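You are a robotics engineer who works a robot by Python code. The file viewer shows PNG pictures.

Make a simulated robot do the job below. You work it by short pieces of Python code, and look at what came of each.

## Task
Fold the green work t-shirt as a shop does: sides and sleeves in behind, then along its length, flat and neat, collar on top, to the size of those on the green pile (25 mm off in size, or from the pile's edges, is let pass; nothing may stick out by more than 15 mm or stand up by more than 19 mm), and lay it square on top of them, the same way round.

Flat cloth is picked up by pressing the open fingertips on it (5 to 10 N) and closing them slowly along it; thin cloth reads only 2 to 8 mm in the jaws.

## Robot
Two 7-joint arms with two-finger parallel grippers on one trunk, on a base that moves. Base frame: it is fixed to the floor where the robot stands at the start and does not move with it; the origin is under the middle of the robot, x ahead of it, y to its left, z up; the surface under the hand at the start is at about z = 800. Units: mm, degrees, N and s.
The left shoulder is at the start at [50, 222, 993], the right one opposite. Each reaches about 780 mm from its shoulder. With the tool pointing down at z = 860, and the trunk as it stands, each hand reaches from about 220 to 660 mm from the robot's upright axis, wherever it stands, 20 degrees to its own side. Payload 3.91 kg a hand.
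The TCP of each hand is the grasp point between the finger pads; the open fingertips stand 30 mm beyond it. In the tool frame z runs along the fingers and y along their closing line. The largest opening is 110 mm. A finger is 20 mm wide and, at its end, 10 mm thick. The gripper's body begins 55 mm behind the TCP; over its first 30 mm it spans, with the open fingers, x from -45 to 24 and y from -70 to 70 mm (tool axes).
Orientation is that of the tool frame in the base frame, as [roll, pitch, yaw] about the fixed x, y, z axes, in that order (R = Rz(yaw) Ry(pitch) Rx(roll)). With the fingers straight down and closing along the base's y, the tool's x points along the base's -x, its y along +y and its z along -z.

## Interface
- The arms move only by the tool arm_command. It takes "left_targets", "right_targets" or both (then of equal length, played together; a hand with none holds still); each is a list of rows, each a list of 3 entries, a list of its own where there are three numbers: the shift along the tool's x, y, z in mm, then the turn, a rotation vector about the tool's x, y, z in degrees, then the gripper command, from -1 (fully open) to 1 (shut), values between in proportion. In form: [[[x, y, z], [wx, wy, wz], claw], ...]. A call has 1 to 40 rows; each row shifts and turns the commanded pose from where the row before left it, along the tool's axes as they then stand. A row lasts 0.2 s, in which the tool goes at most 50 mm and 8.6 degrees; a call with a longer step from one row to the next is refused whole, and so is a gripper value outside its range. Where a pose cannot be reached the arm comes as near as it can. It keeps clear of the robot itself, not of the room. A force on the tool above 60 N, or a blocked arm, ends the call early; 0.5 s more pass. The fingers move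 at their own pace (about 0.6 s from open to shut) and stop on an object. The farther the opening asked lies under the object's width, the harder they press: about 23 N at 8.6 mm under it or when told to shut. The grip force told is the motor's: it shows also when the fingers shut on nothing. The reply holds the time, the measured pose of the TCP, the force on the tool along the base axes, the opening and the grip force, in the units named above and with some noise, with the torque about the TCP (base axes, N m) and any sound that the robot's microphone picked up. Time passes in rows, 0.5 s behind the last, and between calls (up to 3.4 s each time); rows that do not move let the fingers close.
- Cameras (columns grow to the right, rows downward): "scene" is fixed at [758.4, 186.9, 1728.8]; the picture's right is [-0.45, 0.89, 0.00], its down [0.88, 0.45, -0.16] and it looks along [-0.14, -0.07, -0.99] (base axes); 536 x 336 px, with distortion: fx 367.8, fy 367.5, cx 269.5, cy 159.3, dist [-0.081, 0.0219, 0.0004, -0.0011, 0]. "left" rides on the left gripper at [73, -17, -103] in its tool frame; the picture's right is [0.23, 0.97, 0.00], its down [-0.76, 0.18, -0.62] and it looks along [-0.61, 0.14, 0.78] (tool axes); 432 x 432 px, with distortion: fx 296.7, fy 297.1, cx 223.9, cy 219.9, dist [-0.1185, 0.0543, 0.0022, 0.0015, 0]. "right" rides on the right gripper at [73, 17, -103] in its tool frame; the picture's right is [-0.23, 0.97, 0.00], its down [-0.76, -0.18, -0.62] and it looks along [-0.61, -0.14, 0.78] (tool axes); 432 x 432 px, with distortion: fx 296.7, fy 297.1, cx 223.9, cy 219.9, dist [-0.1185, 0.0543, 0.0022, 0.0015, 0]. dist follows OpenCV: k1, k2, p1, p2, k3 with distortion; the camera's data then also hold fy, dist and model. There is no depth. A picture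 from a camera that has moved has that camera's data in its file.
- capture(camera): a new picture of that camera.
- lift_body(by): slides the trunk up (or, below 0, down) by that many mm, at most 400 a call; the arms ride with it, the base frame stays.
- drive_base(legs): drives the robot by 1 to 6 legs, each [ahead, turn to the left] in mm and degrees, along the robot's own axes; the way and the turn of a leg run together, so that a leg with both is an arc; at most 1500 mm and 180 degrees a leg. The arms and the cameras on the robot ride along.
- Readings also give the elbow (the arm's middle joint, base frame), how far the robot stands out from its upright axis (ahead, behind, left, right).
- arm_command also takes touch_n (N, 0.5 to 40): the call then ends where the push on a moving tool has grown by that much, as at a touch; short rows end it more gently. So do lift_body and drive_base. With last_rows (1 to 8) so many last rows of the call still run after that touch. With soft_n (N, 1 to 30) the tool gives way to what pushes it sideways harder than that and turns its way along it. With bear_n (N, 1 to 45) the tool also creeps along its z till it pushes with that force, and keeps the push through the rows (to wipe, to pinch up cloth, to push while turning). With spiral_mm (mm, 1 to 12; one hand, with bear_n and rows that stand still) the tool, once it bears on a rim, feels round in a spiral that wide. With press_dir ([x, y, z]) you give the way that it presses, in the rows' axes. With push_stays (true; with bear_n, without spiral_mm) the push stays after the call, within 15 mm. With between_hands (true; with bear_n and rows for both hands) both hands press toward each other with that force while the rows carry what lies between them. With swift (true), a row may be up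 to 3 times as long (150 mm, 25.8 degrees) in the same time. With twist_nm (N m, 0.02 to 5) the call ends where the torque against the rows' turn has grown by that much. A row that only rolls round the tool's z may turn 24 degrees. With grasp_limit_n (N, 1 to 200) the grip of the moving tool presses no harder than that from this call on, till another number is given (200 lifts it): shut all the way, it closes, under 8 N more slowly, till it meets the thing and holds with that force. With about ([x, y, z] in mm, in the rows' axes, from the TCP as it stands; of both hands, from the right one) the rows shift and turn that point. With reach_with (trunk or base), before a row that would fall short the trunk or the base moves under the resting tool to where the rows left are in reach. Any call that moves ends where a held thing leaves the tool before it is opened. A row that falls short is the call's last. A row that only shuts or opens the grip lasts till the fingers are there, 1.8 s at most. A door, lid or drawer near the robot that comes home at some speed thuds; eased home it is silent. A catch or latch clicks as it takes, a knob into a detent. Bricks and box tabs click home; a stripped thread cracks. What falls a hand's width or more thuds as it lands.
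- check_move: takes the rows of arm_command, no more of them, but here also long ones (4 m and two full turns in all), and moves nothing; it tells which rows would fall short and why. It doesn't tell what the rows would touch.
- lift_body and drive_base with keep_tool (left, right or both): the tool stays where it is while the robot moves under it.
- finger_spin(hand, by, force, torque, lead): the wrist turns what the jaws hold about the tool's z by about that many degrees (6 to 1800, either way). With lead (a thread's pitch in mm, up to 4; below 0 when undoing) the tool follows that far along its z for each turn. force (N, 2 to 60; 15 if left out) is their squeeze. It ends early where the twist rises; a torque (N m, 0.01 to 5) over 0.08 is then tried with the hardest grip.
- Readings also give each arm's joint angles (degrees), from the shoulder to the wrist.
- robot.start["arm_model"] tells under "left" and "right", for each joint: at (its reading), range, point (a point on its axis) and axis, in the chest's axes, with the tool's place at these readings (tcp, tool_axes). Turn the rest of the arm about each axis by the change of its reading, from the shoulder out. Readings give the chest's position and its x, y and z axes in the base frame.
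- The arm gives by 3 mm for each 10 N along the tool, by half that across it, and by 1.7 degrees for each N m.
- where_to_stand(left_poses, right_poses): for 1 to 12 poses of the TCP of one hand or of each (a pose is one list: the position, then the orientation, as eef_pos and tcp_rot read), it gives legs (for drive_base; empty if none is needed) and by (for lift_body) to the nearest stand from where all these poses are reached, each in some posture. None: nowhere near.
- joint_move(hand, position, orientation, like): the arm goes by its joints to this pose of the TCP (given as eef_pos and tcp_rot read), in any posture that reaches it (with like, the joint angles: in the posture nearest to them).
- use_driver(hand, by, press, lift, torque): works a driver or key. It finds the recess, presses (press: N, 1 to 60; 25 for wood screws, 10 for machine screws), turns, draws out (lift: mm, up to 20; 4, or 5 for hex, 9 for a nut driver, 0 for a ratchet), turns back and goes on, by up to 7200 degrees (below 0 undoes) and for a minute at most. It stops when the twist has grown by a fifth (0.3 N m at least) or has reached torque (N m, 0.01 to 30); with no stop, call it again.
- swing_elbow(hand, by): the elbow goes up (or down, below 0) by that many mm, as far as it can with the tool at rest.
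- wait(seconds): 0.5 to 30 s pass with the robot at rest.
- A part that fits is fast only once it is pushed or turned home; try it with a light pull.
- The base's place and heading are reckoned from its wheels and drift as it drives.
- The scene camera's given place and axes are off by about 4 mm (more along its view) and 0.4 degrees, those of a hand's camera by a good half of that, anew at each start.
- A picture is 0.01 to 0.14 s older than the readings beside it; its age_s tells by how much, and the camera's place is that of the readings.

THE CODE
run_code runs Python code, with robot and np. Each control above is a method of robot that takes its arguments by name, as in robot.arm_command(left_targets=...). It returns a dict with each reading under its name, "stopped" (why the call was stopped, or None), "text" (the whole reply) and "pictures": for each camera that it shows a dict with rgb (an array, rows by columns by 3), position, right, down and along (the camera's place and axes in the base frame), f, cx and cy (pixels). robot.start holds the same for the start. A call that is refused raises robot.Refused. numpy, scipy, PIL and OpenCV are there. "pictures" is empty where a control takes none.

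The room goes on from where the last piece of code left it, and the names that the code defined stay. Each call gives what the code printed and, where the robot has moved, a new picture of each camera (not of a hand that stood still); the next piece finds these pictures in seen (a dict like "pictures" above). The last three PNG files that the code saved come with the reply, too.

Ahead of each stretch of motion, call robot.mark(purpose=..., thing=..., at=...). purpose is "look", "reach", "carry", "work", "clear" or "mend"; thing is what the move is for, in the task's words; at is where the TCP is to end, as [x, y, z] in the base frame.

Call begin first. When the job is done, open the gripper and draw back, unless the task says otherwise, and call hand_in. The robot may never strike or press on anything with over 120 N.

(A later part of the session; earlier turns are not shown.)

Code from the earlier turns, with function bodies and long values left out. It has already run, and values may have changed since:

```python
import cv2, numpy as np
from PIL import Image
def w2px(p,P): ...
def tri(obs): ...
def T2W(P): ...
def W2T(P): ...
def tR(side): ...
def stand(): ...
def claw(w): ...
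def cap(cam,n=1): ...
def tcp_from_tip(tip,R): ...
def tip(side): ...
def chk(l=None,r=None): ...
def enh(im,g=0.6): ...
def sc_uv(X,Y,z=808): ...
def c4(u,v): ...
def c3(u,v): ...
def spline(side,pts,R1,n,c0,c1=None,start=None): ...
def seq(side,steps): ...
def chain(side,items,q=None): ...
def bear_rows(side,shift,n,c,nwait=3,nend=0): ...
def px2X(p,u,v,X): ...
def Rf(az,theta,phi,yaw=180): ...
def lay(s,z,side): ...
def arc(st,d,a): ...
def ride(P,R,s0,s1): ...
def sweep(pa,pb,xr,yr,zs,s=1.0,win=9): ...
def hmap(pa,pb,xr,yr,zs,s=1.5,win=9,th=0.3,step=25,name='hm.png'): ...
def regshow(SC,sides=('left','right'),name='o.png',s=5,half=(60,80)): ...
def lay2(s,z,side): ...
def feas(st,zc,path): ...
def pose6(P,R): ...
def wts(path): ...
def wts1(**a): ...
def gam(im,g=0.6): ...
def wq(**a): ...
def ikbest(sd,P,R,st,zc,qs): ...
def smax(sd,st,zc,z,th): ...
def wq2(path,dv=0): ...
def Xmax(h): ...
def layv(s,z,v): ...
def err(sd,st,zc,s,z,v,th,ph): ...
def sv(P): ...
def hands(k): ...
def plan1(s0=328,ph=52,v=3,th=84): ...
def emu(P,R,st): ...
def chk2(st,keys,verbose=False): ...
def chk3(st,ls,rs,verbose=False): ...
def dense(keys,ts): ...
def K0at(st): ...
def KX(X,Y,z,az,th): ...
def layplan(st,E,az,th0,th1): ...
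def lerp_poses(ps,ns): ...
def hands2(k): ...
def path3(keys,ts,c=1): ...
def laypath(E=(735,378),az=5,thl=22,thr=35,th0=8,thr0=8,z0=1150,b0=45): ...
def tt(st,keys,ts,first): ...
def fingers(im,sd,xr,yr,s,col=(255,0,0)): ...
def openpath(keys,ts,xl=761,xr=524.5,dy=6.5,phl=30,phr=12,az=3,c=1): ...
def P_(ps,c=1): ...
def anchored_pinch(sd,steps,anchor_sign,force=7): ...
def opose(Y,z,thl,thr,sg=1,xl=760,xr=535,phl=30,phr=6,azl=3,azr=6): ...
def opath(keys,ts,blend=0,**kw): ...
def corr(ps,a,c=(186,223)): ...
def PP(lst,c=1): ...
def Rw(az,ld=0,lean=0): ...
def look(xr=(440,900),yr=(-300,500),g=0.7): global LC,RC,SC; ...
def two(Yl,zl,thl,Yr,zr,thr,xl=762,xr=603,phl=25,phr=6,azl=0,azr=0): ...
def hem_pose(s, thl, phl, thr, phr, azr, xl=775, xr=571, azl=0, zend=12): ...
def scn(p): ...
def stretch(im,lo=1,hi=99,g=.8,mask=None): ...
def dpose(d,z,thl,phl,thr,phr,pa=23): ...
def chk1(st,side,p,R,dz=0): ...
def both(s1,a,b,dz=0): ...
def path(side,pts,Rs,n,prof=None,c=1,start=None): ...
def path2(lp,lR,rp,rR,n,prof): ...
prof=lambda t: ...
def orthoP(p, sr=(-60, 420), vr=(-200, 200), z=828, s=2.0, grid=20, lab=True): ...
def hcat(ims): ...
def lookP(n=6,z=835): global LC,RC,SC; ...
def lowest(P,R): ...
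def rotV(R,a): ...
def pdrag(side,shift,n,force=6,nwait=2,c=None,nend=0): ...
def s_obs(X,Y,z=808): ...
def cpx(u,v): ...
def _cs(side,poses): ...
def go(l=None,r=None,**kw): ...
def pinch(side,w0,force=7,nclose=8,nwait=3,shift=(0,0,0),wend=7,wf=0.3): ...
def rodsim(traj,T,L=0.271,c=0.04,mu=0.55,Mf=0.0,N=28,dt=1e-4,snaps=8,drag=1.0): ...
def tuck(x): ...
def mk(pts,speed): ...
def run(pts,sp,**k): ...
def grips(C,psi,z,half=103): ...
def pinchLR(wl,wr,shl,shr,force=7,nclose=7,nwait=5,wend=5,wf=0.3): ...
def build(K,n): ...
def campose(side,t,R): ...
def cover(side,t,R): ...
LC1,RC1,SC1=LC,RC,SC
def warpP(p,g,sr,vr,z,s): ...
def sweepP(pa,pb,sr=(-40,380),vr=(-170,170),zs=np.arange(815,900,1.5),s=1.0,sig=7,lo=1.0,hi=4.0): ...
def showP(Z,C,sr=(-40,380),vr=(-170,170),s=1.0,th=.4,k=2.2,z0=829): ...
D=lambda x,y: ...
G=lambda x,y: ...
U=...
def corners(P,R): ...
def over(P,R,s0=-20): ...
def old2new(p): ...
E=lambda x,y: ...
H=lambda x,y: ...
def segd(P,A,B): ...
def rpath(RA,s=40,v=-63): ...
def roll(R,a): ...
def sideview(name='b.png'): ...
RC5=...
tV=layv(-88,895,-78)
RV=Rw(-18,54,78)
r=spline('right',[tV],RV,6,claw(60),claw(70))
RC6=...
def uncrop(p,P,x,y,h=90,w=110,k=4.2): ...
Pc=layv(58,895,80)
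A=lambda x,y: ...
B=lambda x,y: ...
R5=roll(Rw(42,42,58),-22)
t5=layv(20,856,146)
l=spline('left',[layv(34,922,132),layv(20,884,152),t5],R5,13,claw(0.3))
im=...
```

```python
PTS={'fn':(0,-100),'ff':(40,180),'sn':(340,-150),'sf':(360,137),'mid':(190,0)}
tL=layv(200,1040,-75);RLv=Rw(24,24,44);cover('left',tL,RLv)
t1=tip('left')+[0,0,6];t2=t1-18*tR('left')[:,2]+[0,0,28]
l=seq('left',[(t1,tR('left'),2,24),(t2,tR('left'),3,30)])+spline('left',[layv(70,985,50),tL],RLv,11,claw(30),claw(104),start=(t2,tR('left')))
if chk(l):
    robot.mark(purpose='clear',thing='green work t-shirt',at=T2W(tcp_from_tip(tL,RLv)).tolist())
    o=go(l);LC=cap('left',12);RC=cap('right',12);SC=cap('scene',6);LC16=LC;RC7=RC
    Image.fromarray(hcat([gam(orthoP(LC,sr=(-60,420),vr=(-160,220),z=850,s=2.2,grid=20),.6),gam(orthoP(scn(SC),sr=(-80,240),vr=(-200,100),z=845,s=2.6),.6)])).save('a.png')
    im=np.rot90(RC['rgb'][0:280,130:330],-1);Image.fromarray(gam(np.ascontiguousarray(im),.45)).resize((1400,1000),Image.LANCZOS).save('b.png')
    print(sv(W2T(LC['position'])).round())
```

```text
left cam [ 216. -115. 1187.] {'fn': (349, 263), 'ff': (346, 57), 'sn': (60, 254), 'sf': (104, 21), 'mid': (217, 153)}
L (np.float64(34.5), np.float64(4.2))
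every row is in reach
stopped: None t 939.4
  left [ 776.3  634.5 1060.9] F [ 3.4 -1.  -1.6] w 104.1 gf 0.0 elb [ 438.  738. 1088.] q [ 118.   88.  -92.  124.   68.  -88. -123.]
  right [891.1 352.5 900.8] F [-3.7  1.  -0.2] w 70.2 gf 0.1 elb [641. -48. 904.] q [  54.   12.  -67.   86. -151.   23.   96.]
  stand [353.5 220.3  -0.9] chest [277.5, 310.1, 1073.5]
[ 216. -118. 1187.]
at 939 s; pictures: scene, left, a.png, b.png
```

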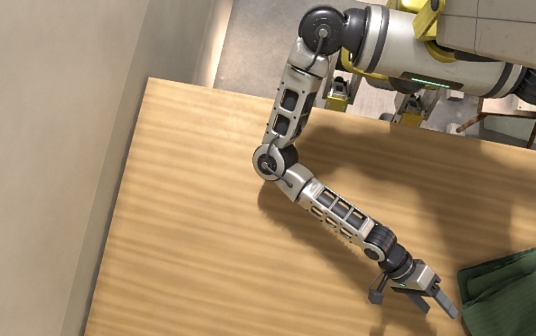

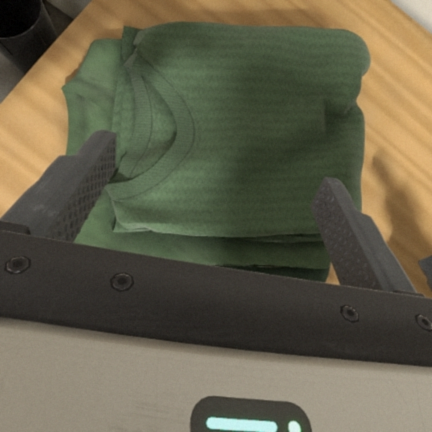

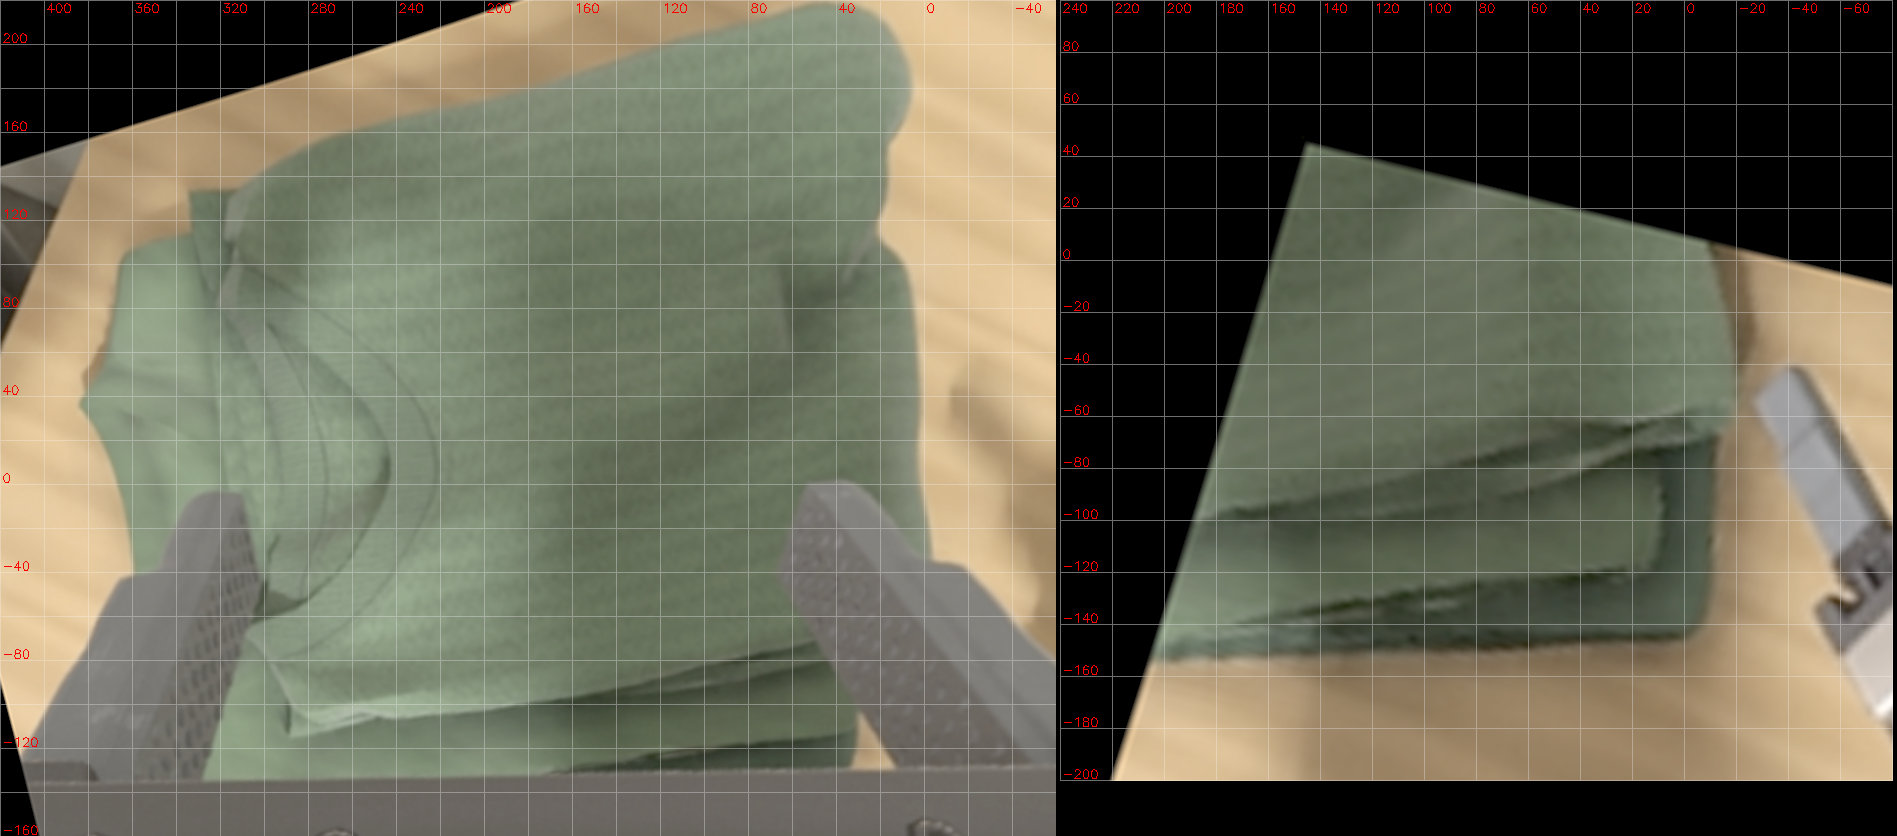

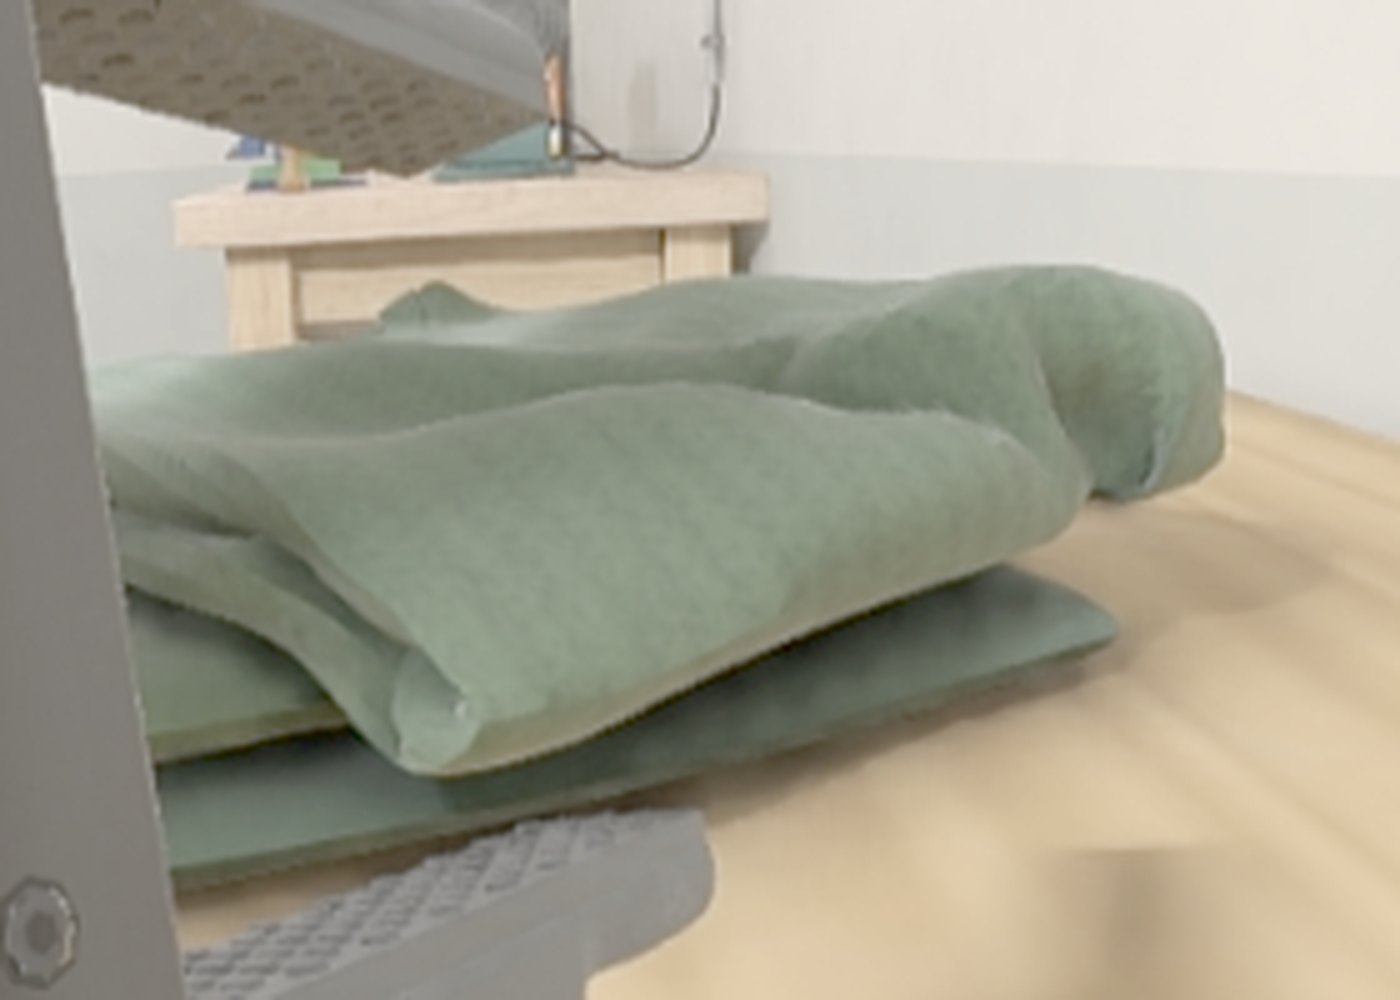

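```python
RB=Rw(24,30,36)
print([chk1(stand(),'left',layv(s,823,v),RB) for s,v in[(410,84),(345,105)]])
t1=layv(412,824,84)
l=spline('left',[layv(330,975,10),layv(412,885,78),t1],RB,16,claw(104),claw(1.5))
l+=[(tcp_from_tip(t1+(layv(370,824,97)-t1)*i/8,RB),RB,claw(1.5)) for i in range(1,9)]
print([over(p,R) for p,R,c in l][10::3])
if chk(l):
    robot.mark(purpose='mend',thing='top shirt of the green pile',at=T2W(tcp_from_tip(layv(350,824,103),RB)).tolist())
    o=go(l);LC=cap('left',8);RC=cap('right',12);SC=cap('scene',8)
    Image.fromarray(hcat([cv2.resize(gam(LC['rgb'],.5),(780,780),interpolation=cv2.INTER_CUBIC),gam(orthoP(scn(SC),sr=(-80,240),vr=(-200,100),z=828,s=2.6),.6)])).save('a.png')
    im=np.rot90(RC['rgb'][0:280,130:330],-1);Image.fromarray(gam(np.ascontiguousarray(im),.45)).resize((1400,1000),Image.LANCZOS).save('b.png')
    print(sv(tip('left')).round(1))
```

```text
[(0, ''), (0, '')]
[(955, 955), (896, 896), (862, 862), (862, 862), (862, 862)]
L (np.float64(30.1), np.float64(0.69))
every row is in reach
stopped: None t 944.5
  left [874.1 858.7 847.3] F [ 2.2  2.4 -1.2] w 0.0 gf 17.6 elb [ 510.  721. 1074.] q [  94.   74. -111.   62.   84.  -41. -161.]
  right [890.6 352.9 900.6] F [-2.7  0.5 -2. ] w 70.2 gf 0.1 elb [640. -47. 905.] q [  53.   11.  -67.   86. -152.   23.   96.]
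  stand [353.5 220.3  -0.9] chest [277.5, 310.2, 1075.0]
[370.4  97.6 823. ]
at 945 s; pictures: scene, left, a.png, b.png
```

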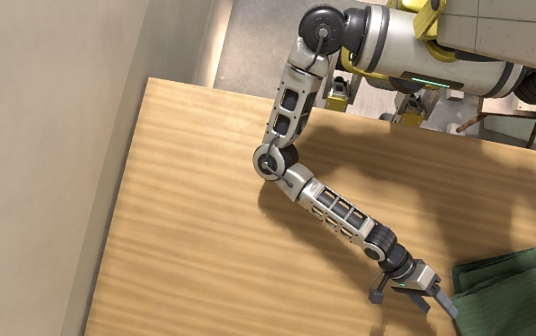

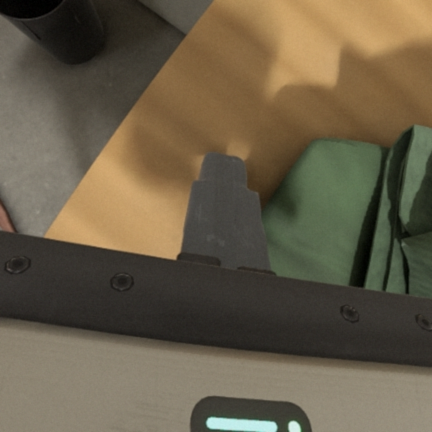

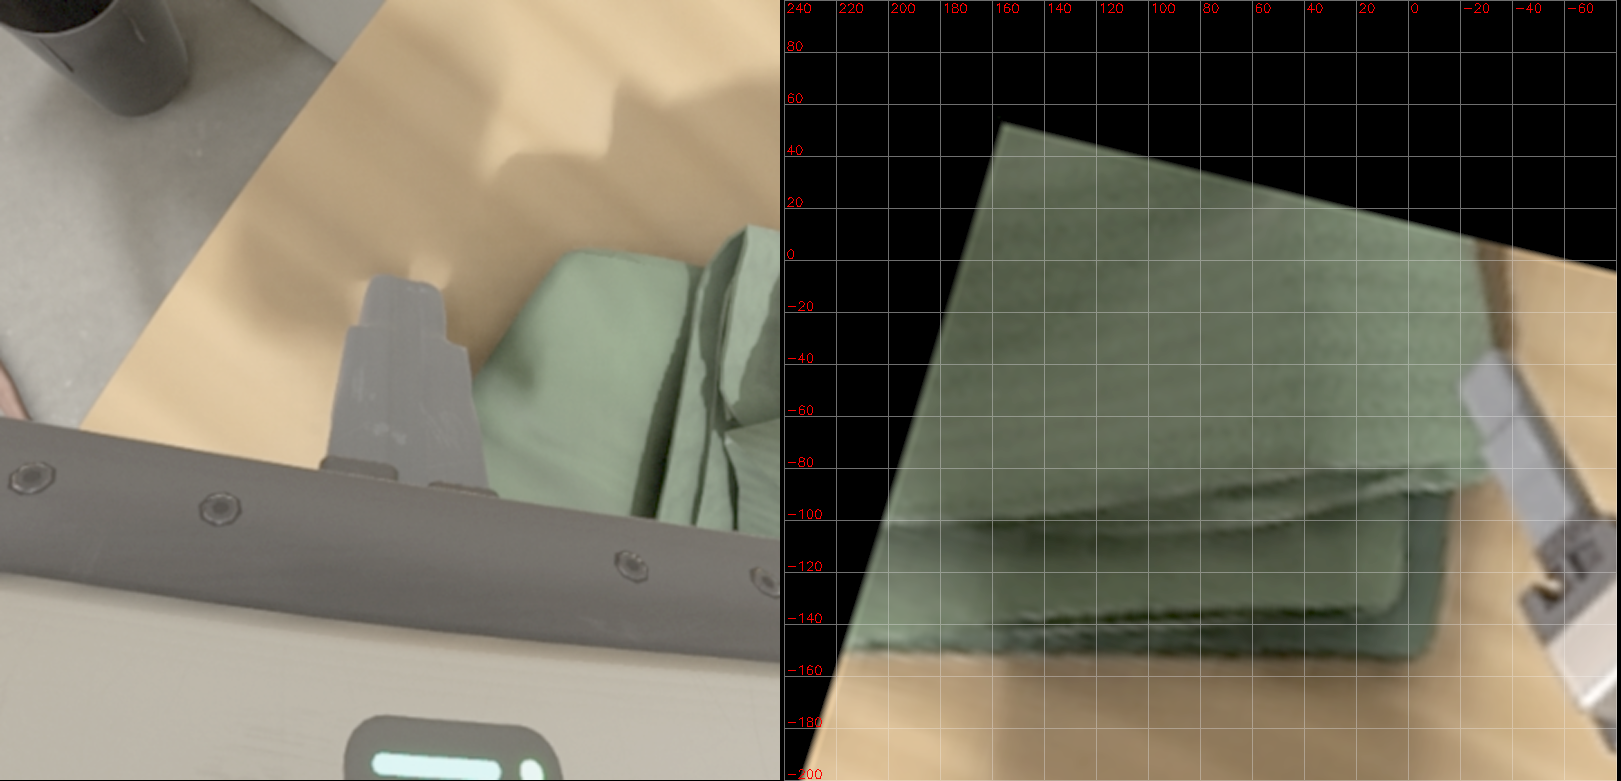

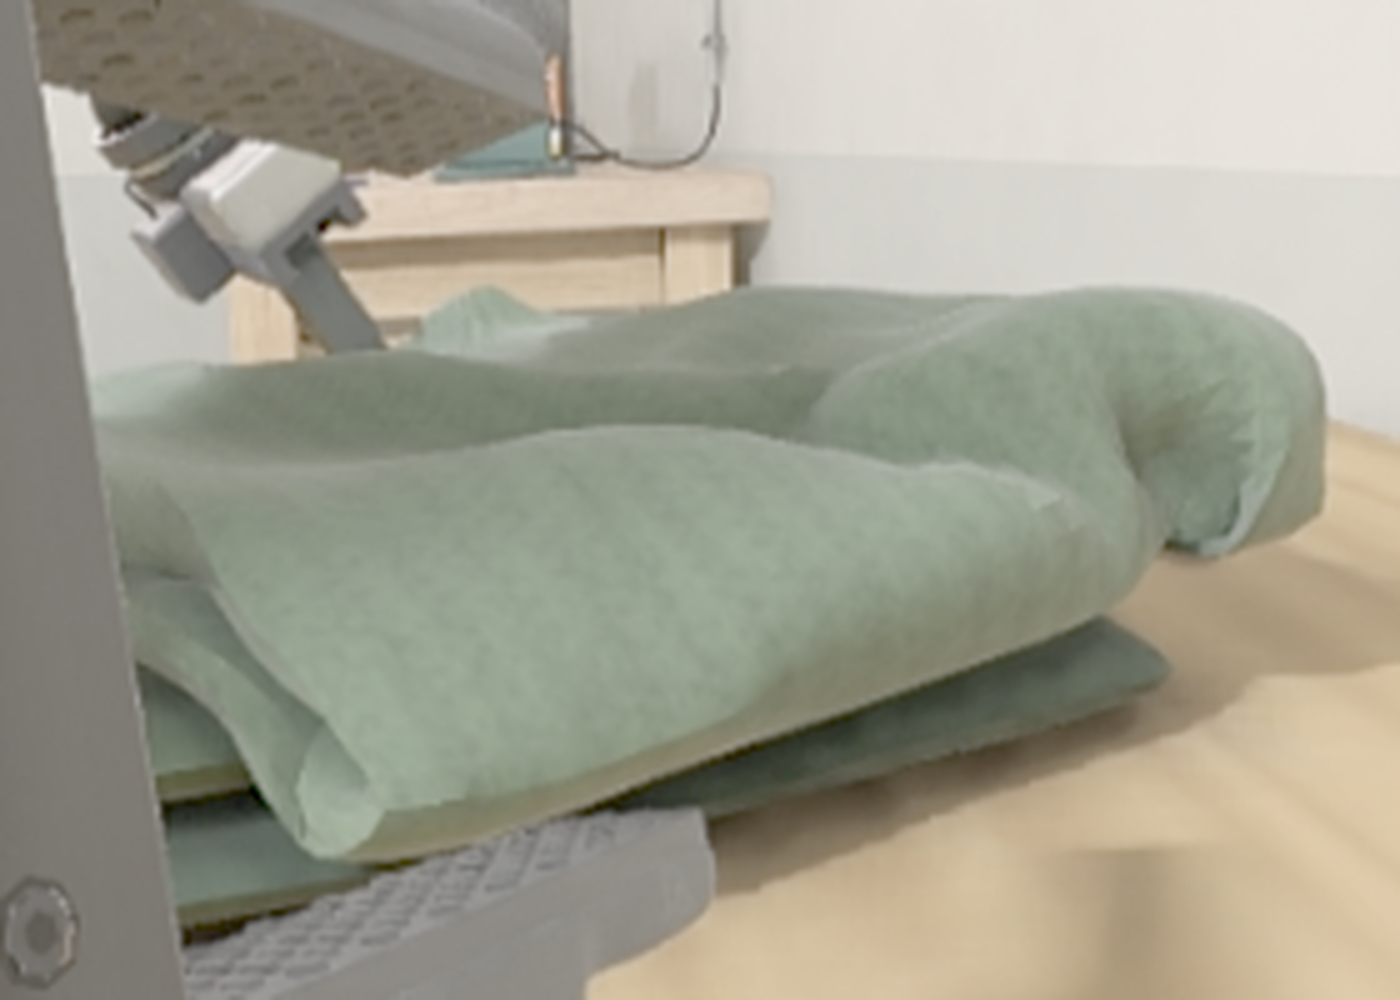

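```python
LC1n=old2new(LC1);SC1n=dict(SC1)
Image.fromarray(hcat([gam(orthoP(p,sr=(260,400),vr=(30,170),z=829,s=5,grid=10),.6) for p in(LC1n,LC)])).save('a.png')
Image.fromarray(gam(orthoP(scn(SC),sr=(-60,220),vr=(-180,-60),z=828,s=5,grid=10),.5)).save('b.png')
print(sv(W2T(LC['position'])).round())
```

```text
[377.  79. 975.]
at 945 s; pictures: a.png, b.png
```

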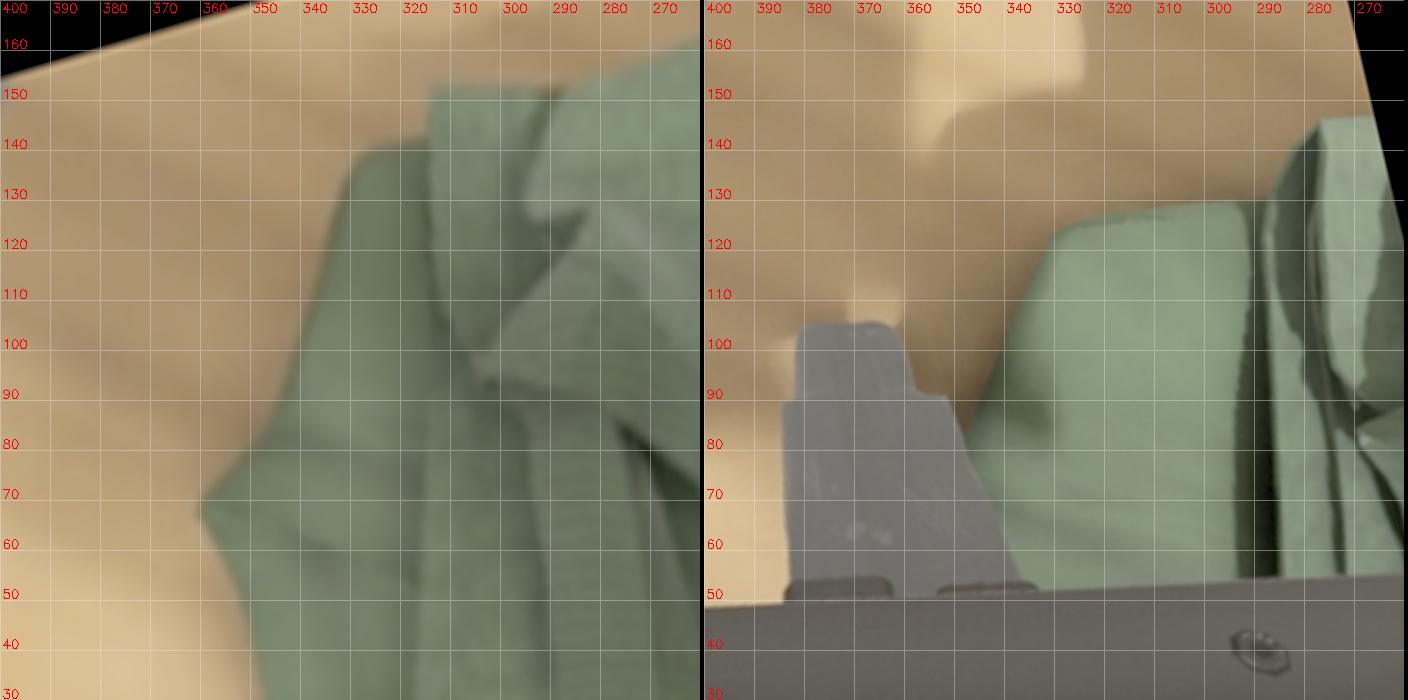

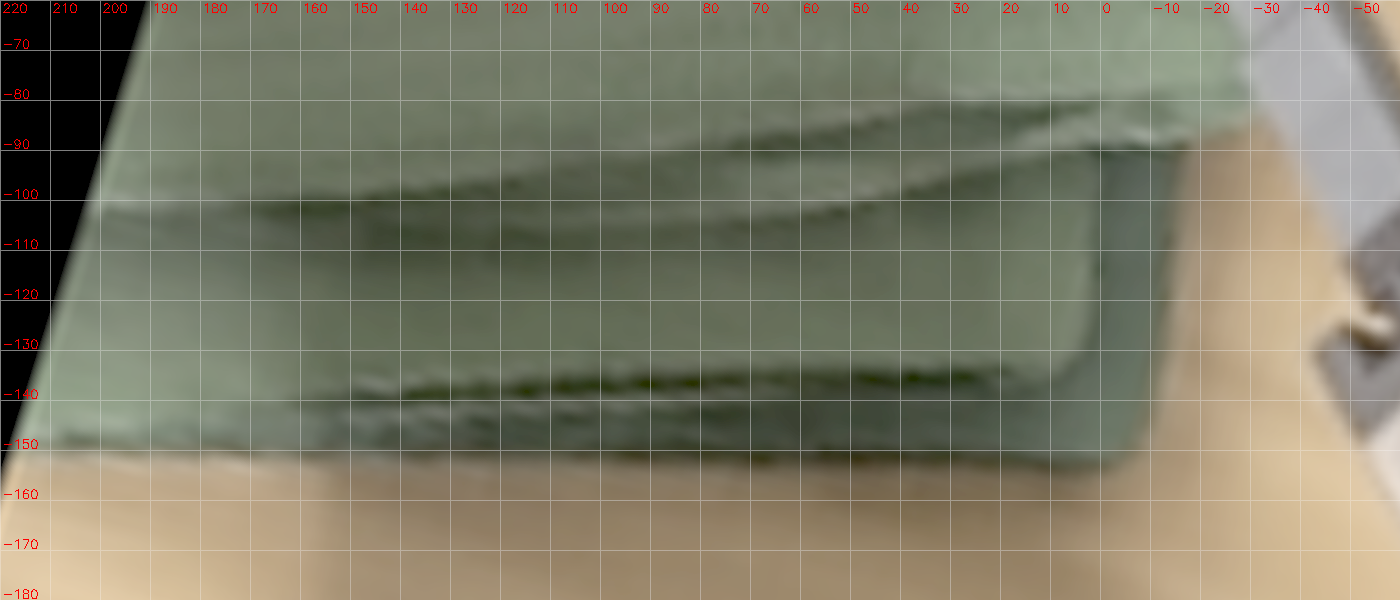

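```python
PTS={'nn':(292,-50),'nf':(270,85),'sn':(265,-100),'sf':(270,135)}
tL=layv(272,945,-62);RLv=Rw(24,24,42);cover('left',tL,RLv)
t1=tip('left')+U*8+[0,0,30]
l=seq('left',[(t1,tR('left'),2,1.5)])+spline('left',[layv(335,915,35),tL],RLv,10,claw(1.5),claw(90),start=(t1,tR('left')))
if chk(l):
    robot.mark(purpose='reach',thing='near neck tip of the t-shirt',at=T2W(layv(285,880,-55)).tolist())
    o=go(l);LC=cap('left',14);LC17=LC
    Image.fromarray(enh(LC['rgb'][0:290],.7)).resize((1512,1015),Image.LANCZOS).save('a.png')
    Image.fromarray(gam(orthoP(LC,sr=(150,380),vr=(-130,170),z=860,s=3.6,grid=10),.6)).save('b.png')
    print(sv(W2T(LC['position'])).round())
```

```text
left cam [ 288.  -97. 1094.] {'nn': (185, 177), 'nf': (238, 41), 'sn': (205, 242), 'sf': (248, -4)}
L (np.float64(25.5), np.float64(0.89))
every row is in reach
stopped: None t 947.4
  left [762.9 706.3 968.1] F [ 1.5  0.2 -1.5] w 90.1 gf 0.0 elb [ 376.  738. 1054.] q [ 113.  101. -103.  121.   61.  -71. -132.]
  right [890.6 352.8 900.7] F [-2.8  1.5 -1.1] w 70.2 gf 0.0 elb [640. -47. 904.] q [  53.   11.  -67.   86. -152.   23.   96.]
  stand [353.5 220.3  -0.9] chest [277.4, 310.0, 1073.9]
[ 288.  -97. 1094.]
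at 947 s; pictures: scene, left, a.png, b.png
```

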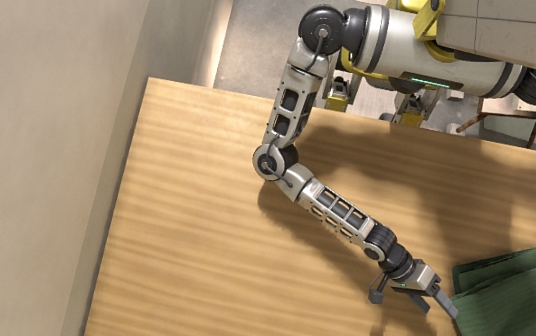

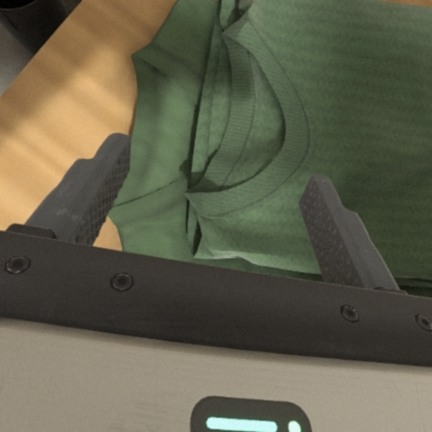

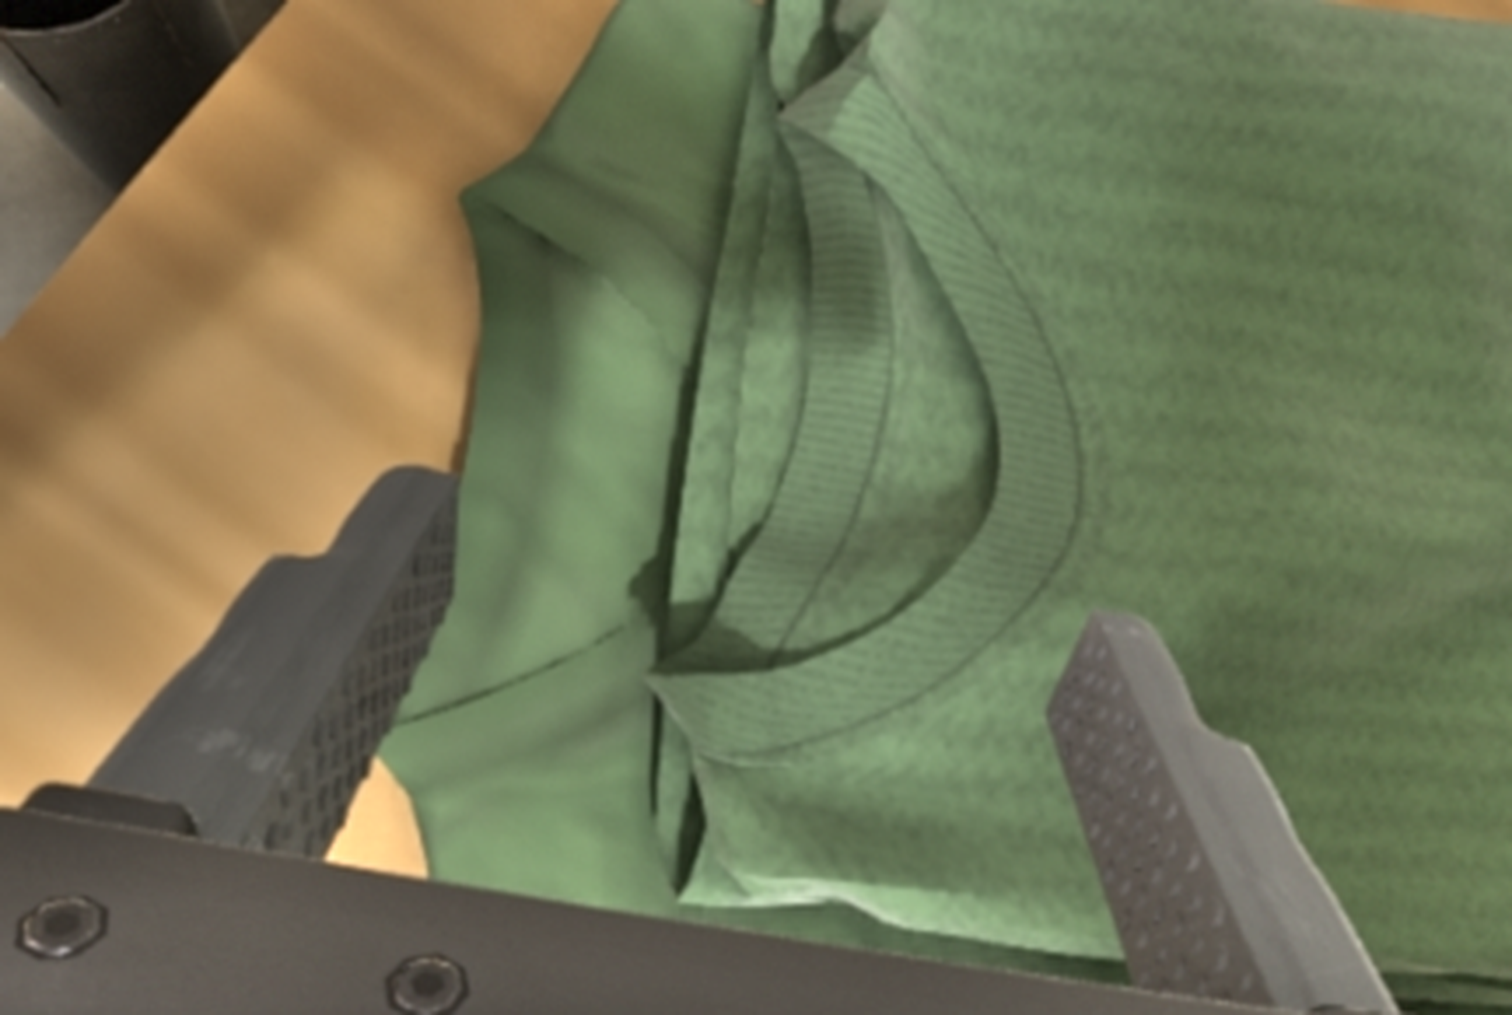

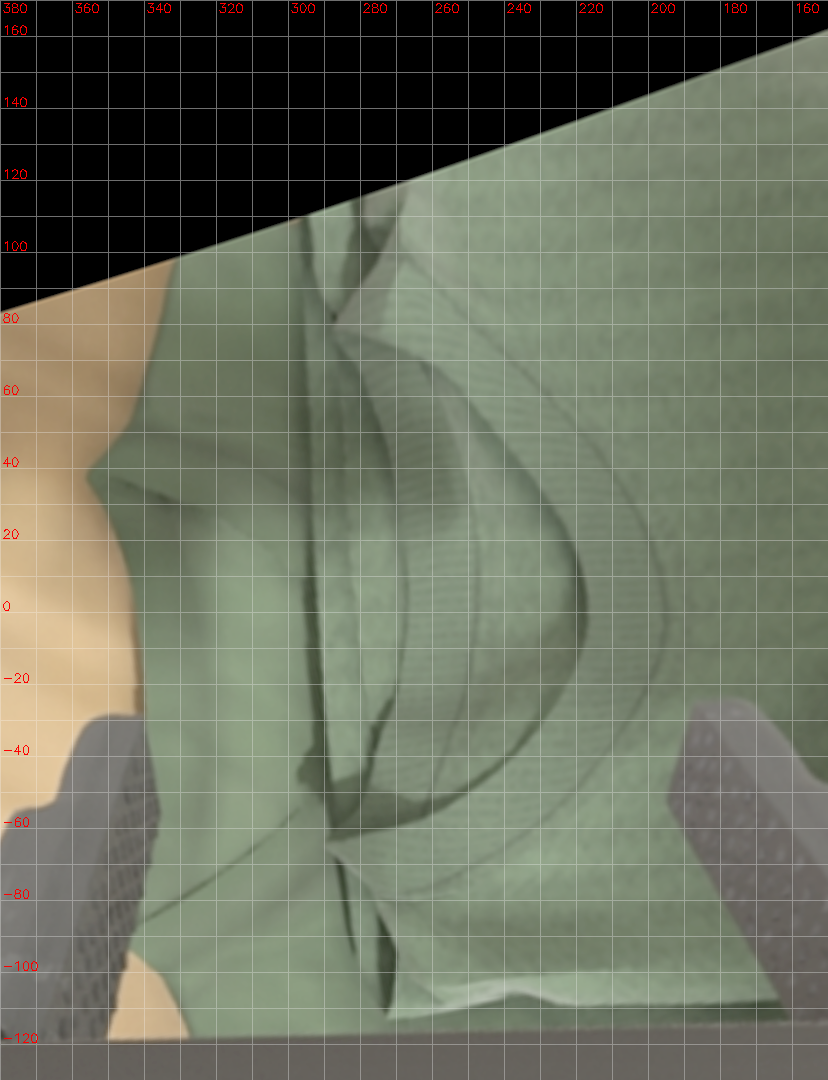

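```python
RN=Rw(112,40,6)
l=spline('left',[layv(280,900,-66),layv(280,857,-66)],RN,13,claw(90),claw(30))
t0=layv(280,856,-66)
l+=[(tcp_from_tip(t0,RN),RN,claw(w)) for w in(24,18,12,6,0.3,0.3,0.3)]
if chk(l):
    o=go(l);LC=cap('left',8)
    Image.fromarray(gam(LC['rgb'][0:290],.55)).resize((1512,1015),Image.LANCZOS).save('a.png')
    print(sv(tip('left')).round(1))
```

```text
L (np.float64(7.6), np.float64(8.56))
every row is in reach
stopped: None t 952.1
  left [771.4 717.8 885. ] F [ 1.7 -2.3  0.4] w 2.0 gf 22.7 elb [ 468.  733. 1084.] q [ 104.   83. -106.   91.   87.  -84.  -58.]
  right [890.6 352.9 900.7] F [-1.6  1.3 -0.1] w 70.2 gf 0.2 elb [640. -47. 905.] q [  53.   11.  -67.   86. -152.   23.   96.]
  stand [353.5 220.3  -0.9] chest [277.5, 310.1, 1075.8]
[279.5 -66.5 855.2]
at 952 s; pictures: scene, left, a.png
```

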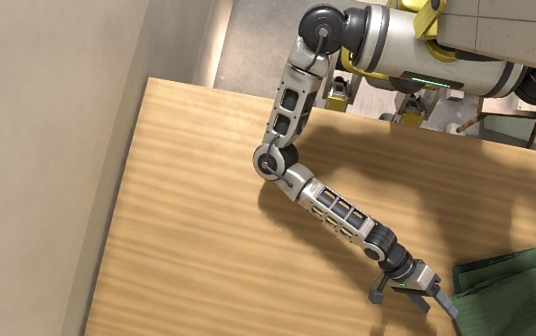

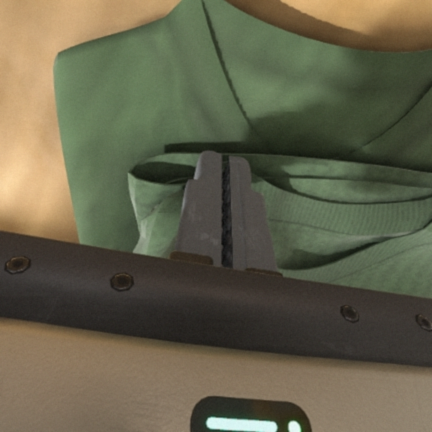

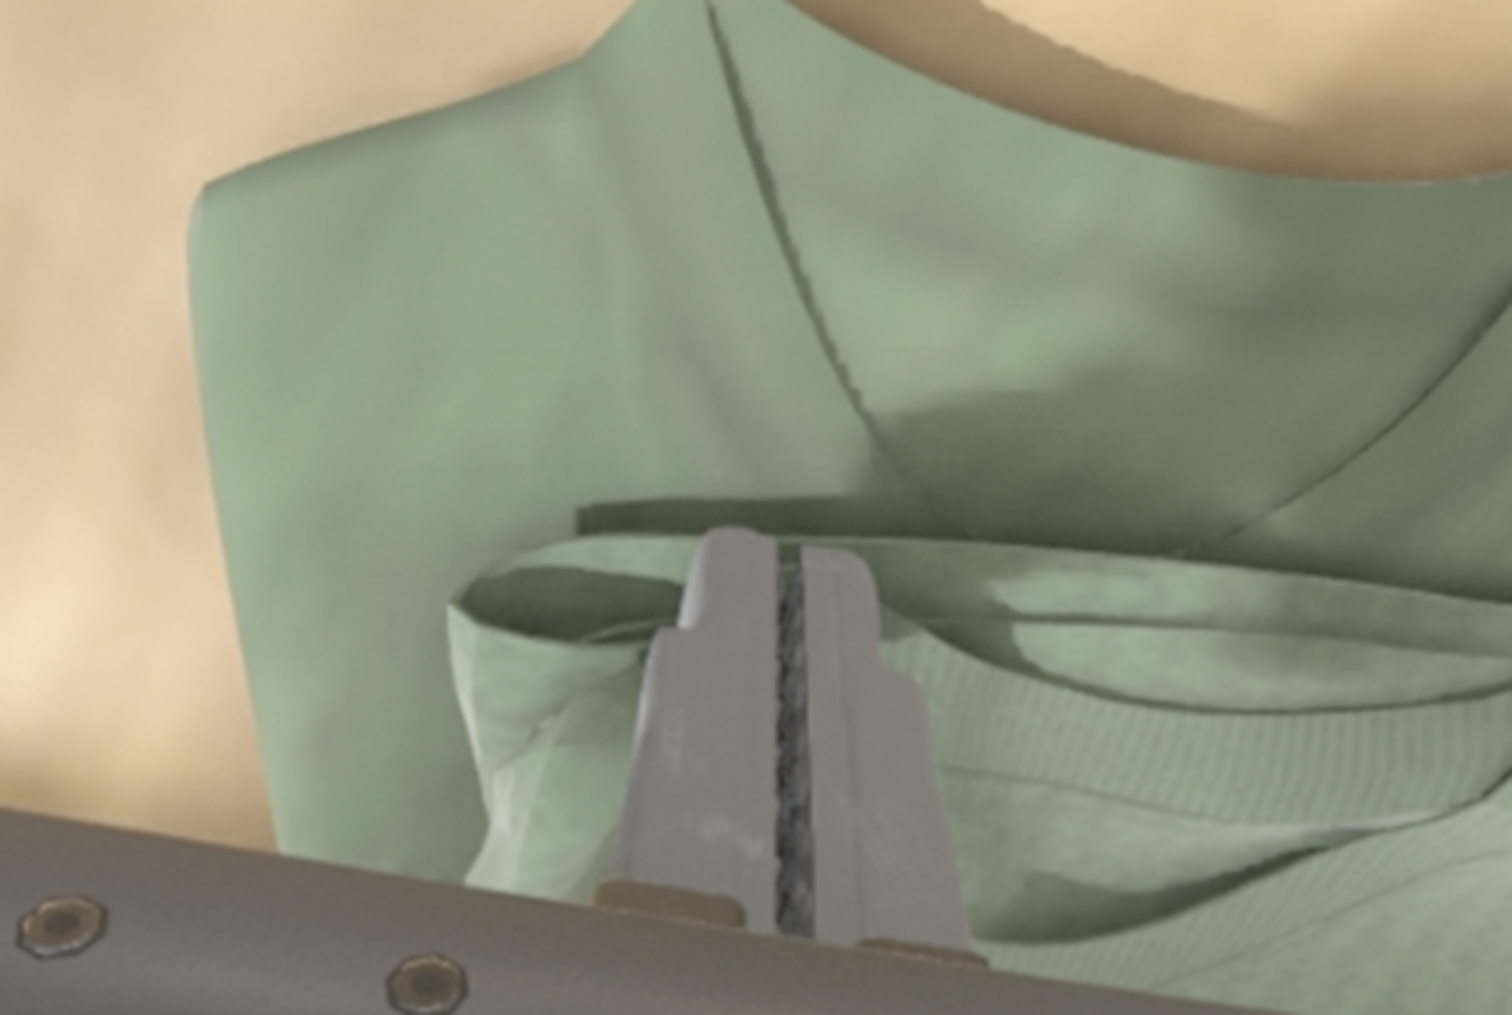

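```python
t1=layv(320,870,-86)
l=spline('left',[layv(290,870,-71),t1],RN,8,claw(0.3))
def views():
    global LC,RC,SC
    LC=cap('left',8);RC=cap('right',10);SC=cap('scene',8)
    Image.fromarray(hcat([cv2.resize(gam(LC['rgb'],.55),(780,780),interpolation=cv2.INTER_CUBIC),gam(orthoP(scn(SC),sr=(-80,240),vr=(-200,100),z=845,s=2.6),.6)])).save('a.png')
    im=np.rot90(RC['rgb'][0:280,130:330],-1);Image.fromarray(gam(np.ascontiguousarray(im),.45)).resize((1400,1000),Image.LANCZOS).save('b.png')
if chk(l):
    robot.mark(purpose='work',thing='upper half of the t-shirt',at=T2W(tcp_from_tip(layv(338,858,-88),RN)).tolist())
    o=go(l);views();print(sv(tip('left')).round(1))
```

```text
L (np.float64(7.7), np.float64(0.07))
every row is in reach
stopped: None t 954.1
  left [738.2 747.3 900.9] F [ 3.6 -0.6  1.1] w 2.0 gf 22.6 elb [ 434.  739. 1077.] q [ 105.   89. -103.   94.   86.  -88.  -63.]
  right [890.6 352.8 900.7] F [-1.6  1.   0. ] w 70.2 gf 0.1 elb [640. -47. 905.] q [  53.   11.  -67.   86. -152.   23.   96.]
  stand [353.4 220.4  -0.9] chest [277.5, 310.1, 1075.8]
[319.9 -85.4 871.1]
at 955 s; pictures: scene, left, a.png, b.png
```

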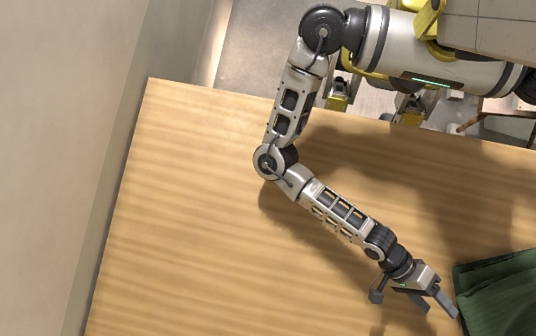

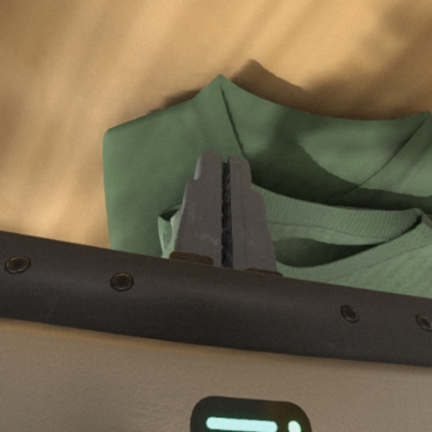

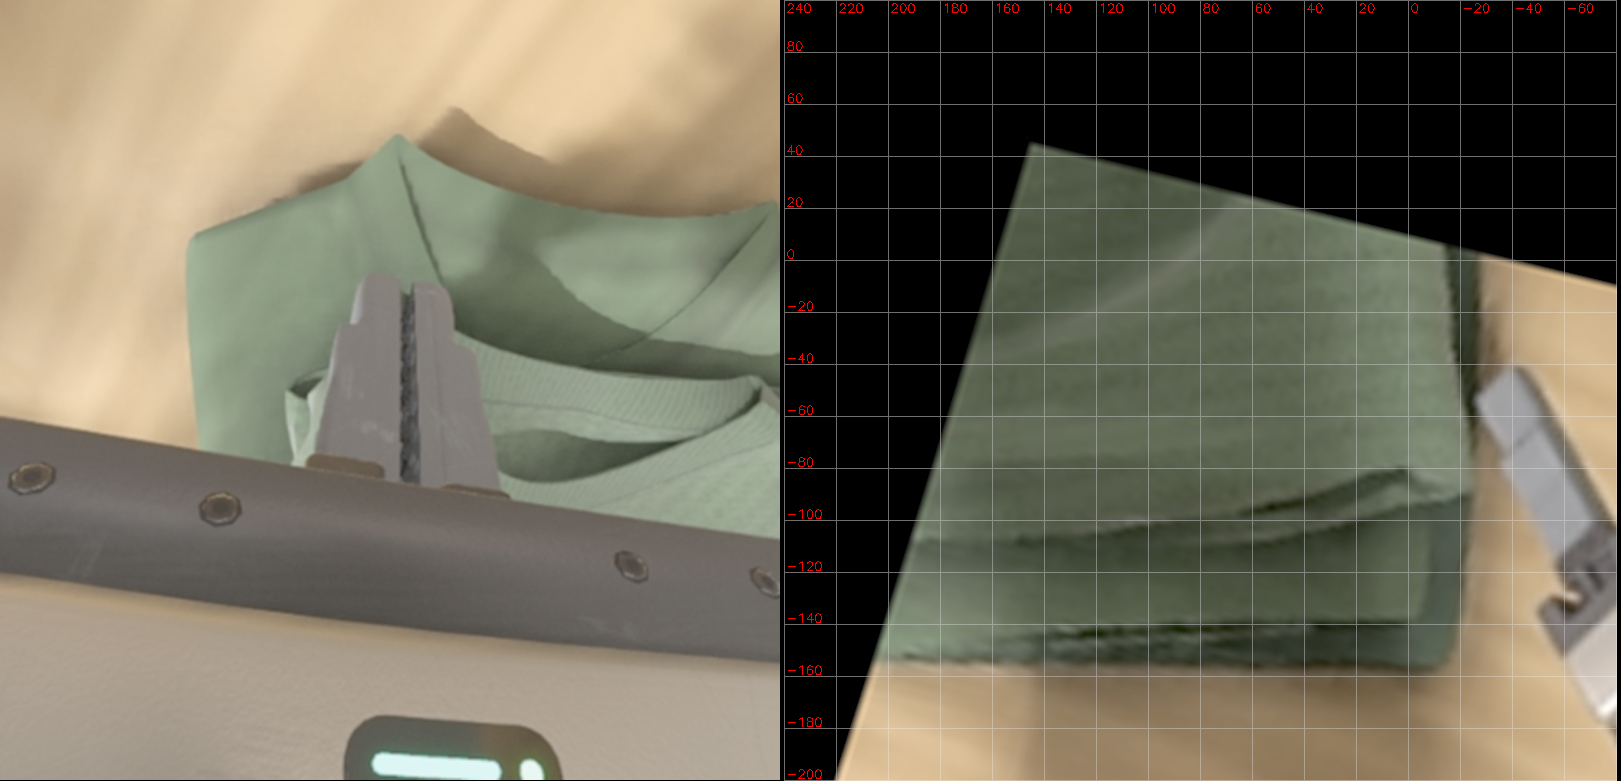

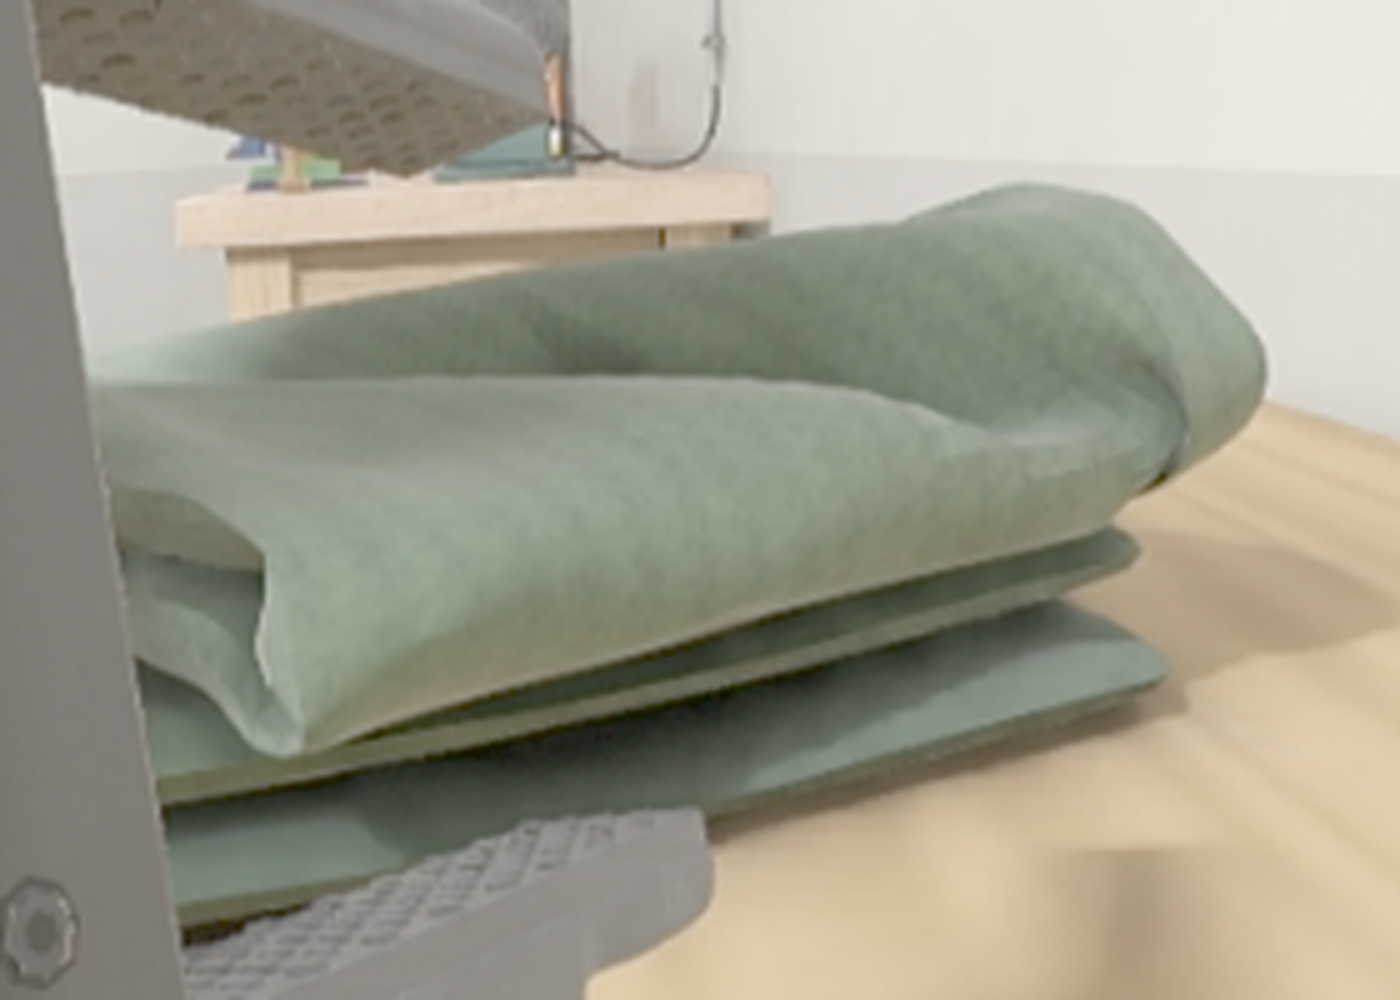

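```python
t1=layv(341,858,-90)
l=spline('left',[t1],RN,5,claw(0.3))
if chk(l):
    o=go(l);views();print(sv(tip('left')).round(1))
```

```text
L (np.float64(6.0), np.float64(0.1))
every row is in reach
stopped: None t 959.9
  left [725.2 765.2 886.9] F [ 2.8 -0.3  0.3] w 2.0 gf 21.9 elb [ 422.  740. 1074.] q [ 104.   92. -104.   92.   86.  -86.  -67.]
  right [890.7 352.8 900.7] F [-1.6  1.2  0. ] w 70.2 gf 0.0 elb [640. -47. 905.] q [  53.   11.  -67.   86. -152.   23.   96.]
  stand [353.5 220.3  -0.9] chest [277.5, 310.0, 1075.8]
[341.4 -90.7 857. ]
at 961 s; pictures: scene, left, a.png, b.png
```

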